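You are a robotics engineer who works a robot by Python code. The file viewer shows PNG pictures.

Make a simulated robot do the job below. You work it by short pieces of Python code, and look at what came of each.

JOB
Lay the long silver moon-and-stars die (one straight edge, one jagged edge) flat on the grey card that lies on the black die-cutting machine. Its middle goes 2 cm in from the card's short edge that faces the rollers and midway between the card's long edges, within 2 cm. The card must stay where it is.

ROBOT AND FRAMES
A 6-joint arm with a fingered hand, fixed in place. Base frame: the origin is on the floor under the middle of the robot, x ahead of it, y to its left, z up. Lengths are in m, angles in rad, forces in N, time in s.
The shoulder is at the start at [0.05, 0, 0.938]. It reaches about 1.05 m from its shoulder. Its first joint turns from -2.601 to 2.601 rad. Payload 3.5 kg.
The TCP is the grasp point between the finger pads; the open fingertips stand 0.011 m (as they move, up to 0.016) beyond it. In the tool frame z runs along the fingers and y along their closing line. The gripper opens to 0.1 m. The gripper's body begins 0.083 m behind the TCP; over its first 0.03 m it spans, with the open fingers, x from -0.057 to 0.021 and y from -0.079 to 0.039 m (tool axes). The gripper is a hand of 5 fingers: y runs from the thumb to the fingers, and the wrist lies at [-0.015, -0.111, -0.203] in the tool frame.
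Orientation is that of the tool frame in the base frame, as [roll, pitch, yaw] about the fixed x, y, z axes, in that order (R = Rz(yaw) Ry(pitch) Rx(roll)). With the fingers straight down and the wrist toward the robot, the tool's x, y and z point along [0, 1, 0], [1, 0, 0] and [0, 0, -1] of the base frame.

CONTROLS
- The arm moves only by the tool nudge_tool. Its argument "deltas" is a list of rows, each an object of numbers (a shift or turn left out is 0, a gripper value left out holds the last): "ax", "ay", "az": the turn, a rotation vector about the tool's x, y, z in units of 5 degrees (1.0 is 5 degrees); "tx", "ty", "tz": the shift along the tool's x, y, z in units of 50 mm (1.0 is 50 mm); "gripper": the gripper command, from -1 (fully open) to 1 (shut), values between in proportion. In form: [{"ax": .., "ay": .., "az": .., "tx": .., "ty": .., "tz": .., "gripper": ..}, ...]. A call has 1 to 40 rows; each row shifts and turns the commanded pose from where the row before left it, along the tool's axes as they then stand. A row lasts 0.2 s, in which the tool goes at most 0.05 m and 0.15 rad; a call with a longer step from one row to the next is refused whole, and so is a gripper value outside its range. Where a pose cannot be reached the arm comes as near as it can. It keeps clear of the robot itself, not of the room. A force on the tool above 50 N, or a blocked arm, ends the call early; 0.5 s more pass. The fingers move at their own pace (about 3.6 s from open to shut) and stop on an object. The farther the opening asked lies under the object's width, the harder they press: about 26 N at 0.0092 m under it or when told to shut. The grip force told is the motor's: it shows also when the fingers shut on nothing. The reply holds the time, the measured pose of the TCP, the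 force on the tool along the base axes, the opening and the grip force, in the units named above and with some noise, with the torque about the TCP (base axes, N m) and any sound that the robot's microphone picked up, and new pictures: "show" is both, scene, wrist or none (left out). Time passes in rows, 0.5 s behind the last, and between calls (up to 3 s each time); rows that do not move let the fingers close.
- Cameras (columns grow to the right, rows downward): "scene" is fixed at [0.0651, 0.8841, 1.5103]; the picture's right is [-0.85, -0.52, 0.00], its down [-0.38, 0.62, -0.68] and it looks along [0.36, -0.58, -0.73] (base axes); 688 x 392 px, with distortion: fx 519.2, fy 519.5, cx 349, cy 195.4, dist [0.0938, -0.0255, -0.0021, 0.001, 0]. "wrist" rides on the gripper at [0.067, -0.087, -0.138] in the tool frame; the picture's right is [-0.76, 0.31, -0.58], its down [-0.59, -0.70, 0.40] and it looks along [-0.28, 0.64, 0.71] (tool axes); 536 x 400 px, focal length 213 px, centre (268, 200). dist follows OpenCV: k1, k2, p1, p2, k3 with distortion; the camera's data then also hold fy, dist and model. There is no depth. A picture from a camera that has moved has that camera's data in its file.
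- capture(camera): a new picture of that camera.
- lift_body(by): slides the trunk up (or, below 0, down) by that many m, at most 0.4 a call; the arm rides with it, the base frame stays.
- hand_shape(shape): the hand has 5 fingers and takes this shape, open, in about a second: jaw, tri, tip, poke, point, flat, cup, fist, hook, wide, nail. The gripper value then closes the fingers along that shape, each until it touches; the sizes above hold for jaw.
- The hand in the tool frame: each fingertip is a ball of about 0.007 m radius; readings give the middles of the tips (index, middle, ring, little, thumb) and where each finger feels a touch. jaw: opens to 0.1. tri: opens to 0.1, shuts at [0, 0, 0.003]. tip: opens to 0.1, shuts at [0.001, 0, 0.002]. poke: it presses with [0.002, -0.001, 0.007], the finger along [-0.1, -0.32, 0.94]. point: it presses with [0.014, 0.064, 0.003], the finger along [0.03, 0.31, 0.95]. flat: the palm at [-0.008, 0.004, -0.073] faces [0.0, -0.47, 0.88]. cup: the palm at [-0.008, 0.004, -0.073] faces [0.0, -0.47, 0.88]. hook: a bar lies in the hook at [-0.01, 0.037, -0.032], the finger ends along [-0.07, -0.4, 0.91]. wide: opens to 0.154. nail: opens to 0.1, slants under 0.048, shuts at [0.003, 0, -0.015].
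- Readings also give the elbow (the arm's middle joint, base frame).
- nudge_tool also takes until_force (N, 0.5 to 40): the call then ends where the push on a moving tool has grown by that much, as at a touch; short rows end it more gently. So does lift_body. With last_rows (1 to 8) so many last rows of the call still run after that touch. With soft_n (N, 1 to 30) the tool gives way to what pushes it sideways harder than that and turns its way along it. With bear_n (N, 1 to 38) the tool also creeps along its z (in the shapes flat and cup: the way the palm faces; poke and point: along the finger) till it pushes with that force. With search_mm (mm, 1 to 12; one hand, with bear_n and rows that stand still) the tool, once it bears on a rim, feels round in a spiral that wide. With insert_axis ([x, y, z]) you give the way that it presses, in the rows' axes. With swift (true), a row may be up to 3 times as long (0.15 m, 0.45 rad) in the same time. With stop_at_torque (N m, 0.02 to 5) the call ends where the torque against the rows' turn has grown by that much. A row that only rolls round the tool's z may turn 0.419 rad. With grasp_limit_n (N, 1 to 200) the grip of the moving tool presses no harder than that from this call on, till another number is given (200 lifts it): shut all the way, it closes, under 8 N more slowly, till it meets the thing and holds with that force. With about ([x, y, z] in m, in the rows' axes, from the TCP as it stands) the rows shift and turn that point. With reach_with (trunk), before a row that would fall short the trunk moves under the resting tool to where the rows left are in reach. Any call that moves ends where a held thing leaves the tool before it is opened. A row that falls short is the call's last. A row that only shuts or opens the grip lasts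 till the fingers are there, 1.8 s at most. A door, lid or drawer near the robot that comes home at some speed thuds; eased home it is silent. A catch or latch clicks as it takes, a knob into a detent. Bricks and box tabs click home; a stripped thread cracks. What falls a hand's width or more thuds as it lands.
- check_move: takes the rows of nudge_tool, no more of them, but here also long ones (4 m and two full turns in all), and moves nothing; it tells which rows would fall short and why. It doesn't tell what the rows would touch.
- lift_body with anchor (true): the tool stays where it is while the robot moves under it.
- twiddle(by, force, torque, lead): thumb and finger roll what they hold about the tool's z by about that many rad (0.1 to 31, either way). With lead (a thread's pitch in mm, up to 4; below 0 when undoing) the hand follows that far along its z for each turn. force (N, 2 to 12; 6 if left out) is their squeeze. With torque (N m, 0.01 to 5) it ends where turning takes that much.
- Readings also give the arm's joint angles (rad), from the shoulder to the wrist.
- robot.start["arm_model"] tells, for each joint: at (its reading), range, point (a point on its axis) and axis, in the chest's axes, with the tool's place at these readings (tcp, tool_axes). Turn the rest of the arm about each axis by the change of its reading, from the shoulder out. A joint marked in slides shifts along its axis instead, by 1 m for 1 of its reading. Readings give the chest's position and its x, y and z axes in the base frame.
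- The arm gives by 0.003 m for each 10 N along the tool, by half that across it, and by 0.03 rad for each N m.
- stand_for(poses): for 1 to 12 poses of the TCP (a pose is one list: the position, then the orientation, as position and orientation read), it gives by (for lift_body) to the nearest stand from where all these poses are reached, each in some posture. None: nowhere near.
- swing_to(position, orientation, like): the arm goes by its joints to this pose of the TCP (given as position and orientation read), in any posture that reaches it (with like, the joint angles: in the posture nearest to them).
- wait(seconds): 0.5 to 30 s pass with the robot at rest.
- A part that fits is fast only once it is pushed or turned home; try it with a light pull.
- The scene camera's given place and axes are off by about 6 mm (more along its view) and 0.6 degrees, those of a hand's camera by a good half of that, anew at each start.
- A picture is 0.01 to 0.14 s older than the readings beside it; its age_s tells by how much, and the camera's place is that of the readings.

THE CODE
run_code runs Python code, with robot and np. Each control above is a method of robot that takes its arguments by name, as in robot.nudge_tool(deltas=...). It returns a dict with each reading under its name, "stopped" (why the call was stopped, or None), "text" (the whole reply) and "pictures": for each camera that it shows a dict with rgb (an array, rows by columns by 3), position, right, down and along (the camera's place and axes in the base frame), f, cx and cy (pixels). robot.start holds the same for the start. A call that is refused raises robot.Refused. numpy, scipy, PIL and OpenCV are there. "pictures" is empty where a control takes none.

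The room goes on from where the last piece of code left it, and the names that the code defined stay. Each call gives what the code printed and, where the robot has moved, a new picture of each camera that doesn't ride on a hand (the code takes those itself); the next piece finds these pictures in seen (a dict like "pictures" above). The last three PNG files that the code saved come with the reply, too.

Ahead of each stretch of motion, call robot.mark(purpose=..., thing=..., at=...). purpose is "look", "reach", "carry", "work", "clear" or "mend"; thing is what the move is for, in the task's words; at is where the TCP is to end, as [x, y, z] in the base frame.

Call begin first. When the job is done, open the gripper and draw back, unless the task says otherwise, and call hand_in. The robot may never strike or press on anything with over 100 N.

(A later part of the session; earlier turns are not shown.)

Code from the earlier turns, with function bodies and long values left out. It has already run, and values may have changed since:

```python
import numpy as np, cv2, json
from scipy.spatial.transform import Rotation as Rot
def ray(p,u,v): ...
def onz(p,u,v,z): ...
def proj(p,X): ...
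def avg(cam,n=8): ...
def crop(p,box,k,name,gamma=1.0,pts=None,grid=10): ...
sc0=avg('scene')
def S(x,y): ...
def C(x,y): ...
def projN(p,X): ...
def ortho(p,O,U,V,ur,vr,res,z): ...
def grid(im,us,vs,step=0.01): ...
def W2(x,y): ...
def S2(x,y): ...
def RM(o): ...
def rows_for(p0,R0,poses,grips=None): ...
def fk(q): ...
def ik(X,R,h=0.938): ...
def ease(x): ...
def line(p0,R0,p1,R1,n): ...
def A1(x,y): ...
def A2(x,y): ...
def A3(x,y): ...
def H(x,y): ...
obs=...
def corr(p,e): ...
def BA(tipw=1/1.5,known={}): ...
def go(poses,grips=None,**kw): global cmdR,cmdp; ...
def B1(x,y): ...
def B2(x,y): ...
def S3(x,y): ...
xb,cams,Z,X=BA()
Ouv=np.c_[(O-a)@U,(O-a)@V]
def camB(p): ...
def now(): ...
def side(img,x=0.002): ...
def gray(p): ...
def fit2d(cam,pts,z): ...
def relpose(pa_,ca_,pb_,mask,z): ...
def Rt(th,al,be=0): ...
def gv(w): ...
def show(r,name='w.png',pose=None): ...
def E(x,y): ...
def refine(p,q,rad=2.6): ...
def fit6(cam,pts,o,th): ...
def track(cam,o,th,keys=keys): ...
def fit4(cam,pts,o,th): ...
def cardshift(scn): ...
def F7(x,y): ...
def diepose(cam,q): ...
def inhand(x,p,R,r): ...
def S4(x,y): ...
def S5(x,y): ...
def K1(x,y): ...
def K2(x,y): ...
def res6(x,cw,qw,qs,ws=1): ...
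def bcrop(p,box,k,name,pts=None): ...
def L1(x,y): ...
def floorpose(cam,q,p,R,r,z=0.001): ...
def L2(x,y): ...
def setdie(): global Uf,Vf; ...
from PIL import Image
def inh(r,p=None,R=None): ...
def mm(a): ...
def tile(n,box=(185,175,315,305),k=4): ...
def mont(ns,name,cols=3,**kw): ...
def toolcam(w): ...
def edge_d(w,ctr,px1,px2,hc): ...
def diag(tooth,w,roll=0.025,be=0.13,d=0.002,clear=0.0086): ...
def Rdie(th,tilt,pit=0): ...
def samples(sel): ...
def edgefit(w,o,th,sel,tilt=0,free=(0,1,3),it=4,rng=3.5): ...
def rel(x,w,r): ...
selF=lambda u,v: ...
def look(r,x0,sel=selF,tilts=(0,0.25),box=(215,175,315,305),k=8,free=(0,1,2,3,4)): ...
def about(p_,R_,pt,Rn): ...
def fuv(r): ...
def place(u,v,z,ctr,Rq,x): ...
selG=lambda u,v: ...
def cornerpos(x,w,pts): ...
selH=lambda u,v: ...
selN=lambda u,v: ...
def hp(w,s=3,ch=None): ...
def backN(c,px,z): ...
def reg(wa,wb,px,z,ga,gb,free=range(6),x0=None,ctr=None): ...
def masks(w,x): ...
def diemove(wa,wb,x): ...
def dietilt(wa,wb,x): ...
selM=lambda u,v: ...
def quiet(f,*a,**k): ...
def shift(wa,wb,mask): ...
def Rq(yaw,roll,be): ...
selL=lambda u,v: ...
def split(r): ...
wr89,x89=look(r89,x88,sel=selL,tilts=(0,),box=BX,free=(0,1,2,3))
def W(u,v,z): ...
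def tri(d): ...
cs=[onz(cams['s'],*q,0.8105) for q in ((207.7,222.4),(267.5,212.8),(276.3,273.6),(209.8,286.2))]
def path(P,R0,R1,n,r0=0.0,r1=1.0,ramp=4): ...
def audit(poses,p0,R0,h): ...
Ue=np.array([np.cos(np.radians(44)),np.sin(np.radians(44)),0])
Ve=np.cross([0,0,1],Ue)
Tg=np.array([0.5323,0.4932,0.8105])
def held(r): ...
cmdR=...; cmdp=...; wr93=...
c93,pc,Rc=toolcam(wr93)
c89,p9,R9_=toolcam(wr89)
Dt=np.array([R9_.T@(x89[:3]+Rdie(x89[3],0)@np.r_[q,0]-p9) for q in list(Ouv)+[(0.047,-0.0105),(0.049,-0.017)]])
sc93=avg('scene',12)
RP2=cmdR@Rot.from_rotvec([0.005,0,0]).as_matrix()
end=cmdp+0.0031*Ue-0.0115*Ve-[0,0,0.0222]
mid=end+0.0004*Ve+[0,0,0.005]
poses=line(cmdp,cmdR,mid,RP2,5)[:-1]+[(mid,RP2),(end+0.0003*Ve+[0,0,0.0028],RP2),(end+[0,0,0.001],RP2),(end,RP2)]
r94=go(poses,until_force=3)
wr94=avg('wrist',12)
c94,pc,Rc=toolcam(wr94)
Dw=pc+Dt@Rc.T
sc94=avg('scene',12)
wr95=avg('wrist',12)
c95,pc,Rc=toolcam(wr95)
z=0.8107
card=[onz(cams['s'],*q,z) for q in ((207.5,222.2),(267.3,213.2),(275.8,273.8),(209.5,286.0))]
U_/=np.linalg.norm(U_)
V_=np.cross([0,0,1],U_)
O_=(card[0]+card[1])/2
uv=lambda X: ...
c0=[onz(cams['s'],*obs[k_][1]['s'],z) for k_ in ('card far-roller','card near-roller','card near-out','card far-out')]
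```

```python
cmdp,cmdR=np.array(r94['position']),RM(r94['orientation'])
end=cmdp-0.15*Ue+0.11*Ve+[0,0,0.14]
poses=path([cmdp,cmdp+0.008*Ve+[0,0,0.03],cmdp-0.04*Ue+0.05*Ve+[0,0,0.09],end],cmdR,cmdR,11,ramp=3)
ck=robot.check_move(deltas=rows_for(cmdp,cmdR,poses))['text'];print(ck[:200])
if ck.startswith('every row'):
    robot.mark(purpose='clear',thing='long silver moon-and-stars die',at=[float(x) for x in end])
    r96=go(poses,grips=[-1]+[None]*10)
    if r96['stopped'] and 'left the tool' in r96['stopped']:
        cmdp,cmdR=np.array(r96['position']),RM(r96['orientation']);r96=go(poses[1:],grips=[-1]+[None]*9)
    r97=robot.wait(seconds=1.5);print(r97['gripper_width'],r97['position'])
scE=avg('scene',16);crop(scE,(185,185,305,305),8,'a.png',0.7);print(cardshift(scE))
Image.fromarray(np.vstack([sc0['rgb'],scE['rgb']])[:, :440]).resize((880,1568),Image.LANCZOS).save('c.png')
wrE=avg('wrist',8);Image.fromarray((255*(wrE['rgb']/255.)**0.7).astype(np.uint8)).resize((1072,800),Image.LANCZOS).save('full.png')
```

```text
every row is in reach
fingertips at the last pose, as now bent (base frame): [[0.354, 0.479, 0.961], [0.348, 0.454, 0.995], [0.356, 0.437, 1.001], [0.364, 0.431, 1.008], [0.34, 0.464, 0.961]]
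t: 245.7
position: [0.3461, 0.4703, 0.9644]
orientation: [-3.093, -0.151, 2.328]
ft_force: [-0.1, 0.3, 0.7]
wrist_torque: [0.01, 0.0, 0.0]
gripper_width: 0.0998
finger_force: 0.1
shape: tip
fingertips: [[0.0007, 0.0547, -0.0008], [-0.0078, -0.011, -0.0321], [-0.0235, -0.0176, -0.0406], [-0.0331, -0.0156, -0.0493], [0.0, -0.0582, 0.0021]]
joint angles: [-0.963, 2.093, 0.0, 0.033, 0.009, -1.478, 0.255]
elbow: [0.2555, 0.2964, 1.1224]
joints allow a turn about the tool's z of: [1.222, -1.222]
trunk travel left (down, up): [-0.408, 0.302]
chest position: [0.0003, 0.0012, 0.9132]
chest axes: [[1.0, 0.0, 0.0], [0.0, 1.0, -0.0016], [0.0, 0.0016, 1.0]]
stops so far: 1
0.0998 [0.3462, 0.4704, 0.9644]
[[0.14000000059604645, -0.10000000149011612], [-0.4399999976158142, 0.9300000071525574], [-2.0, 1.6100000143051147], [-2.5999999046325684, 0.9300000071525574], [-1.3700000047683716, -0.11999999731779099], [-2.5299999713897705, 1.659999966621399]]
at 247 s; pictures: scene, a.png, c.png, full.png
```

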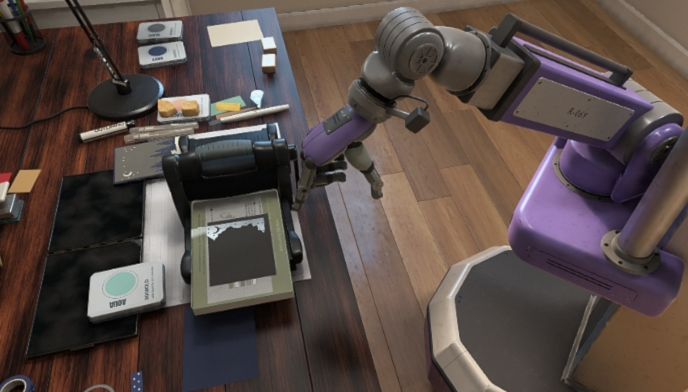

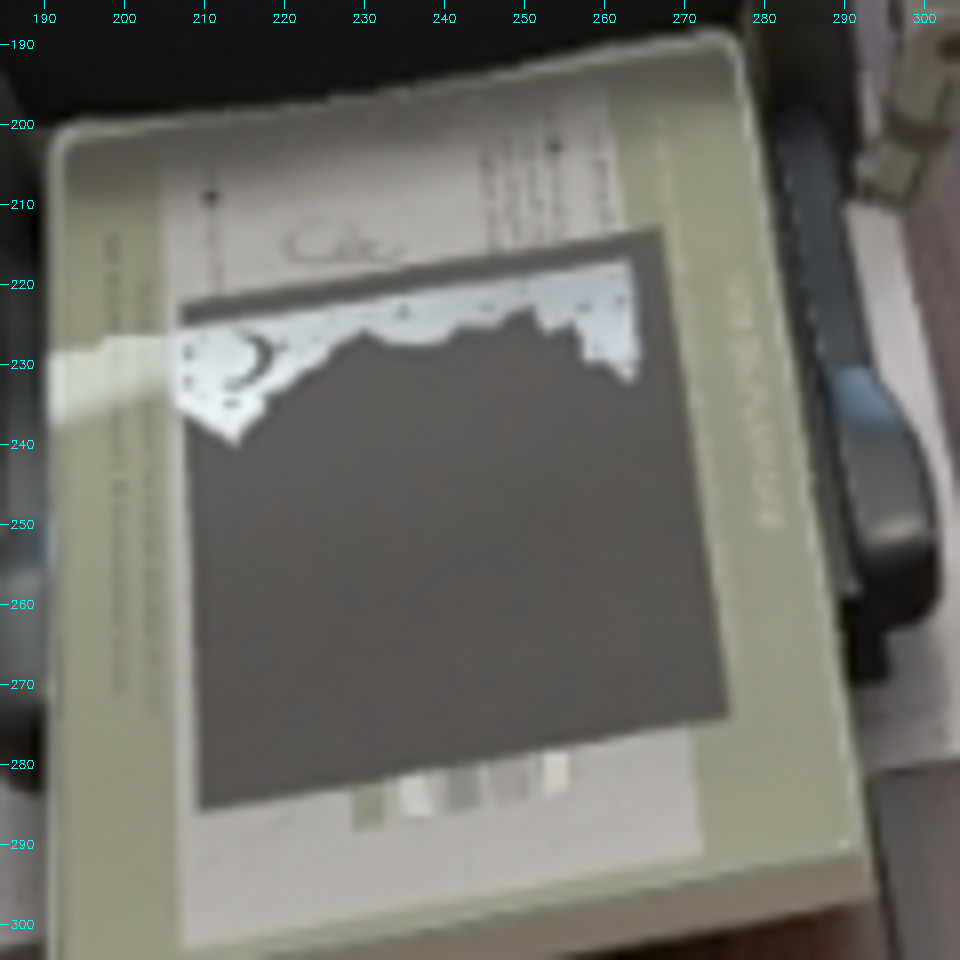

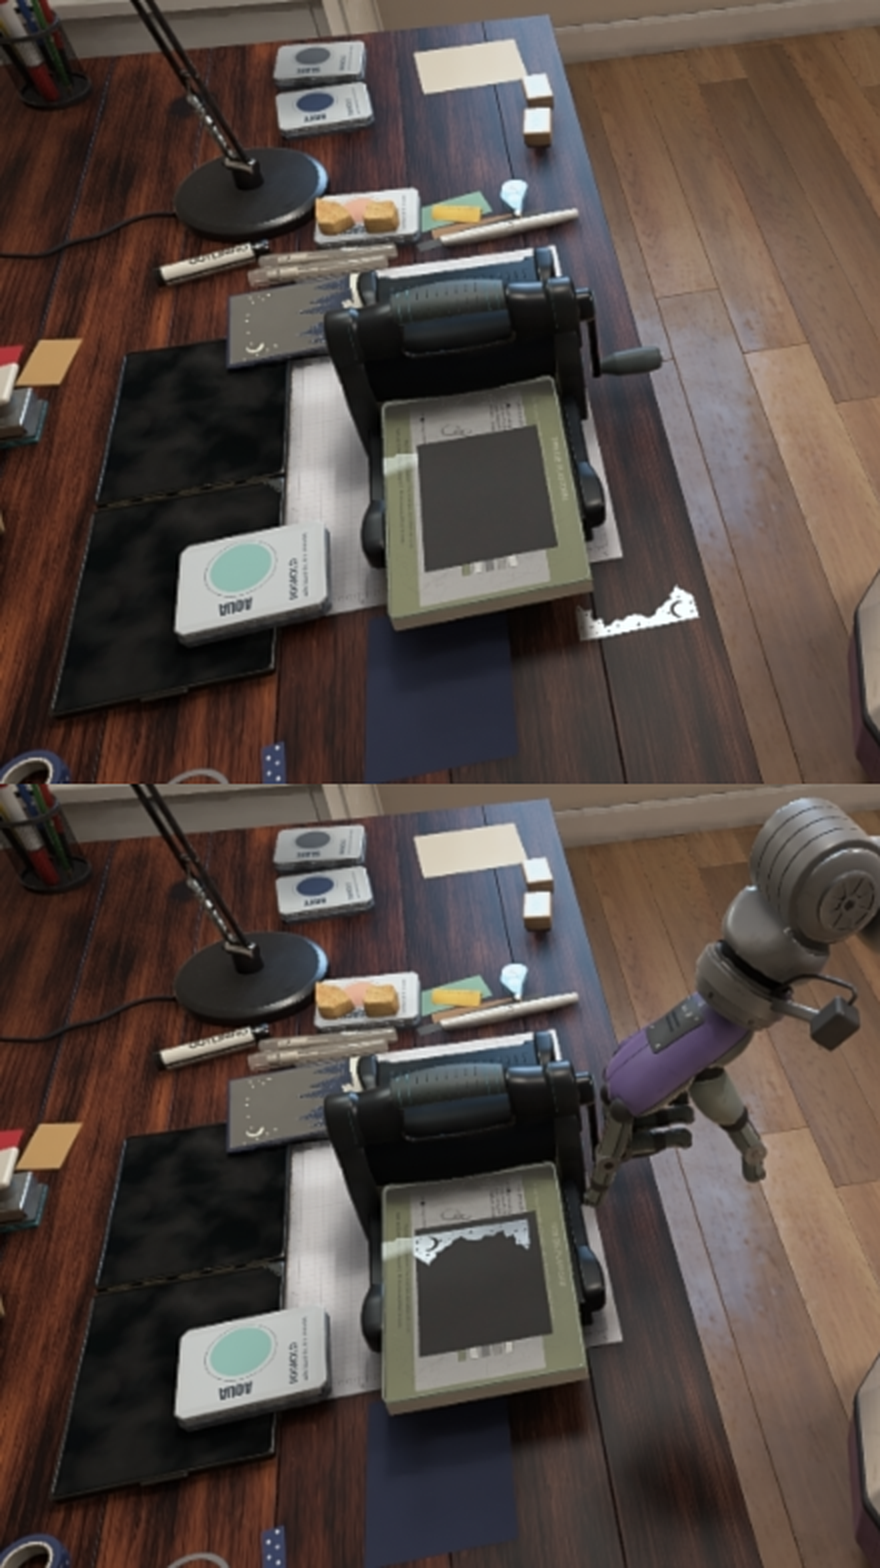

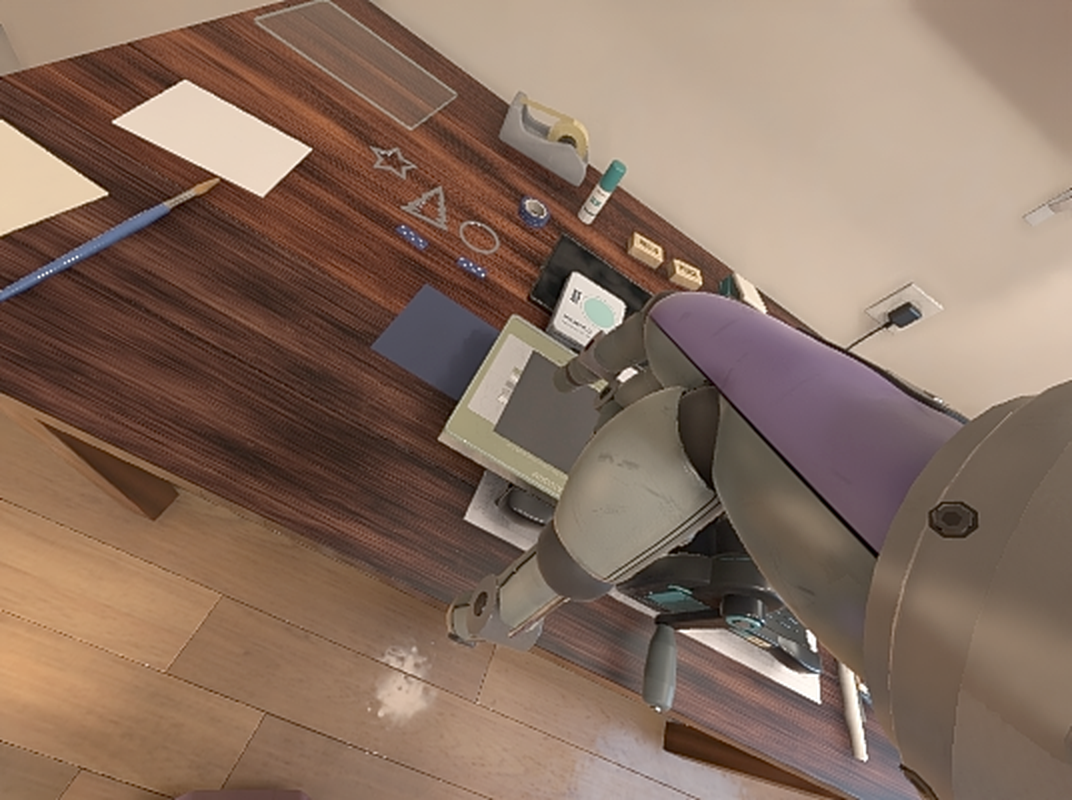

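Request:
hand_in()

```text
Handed in.
```

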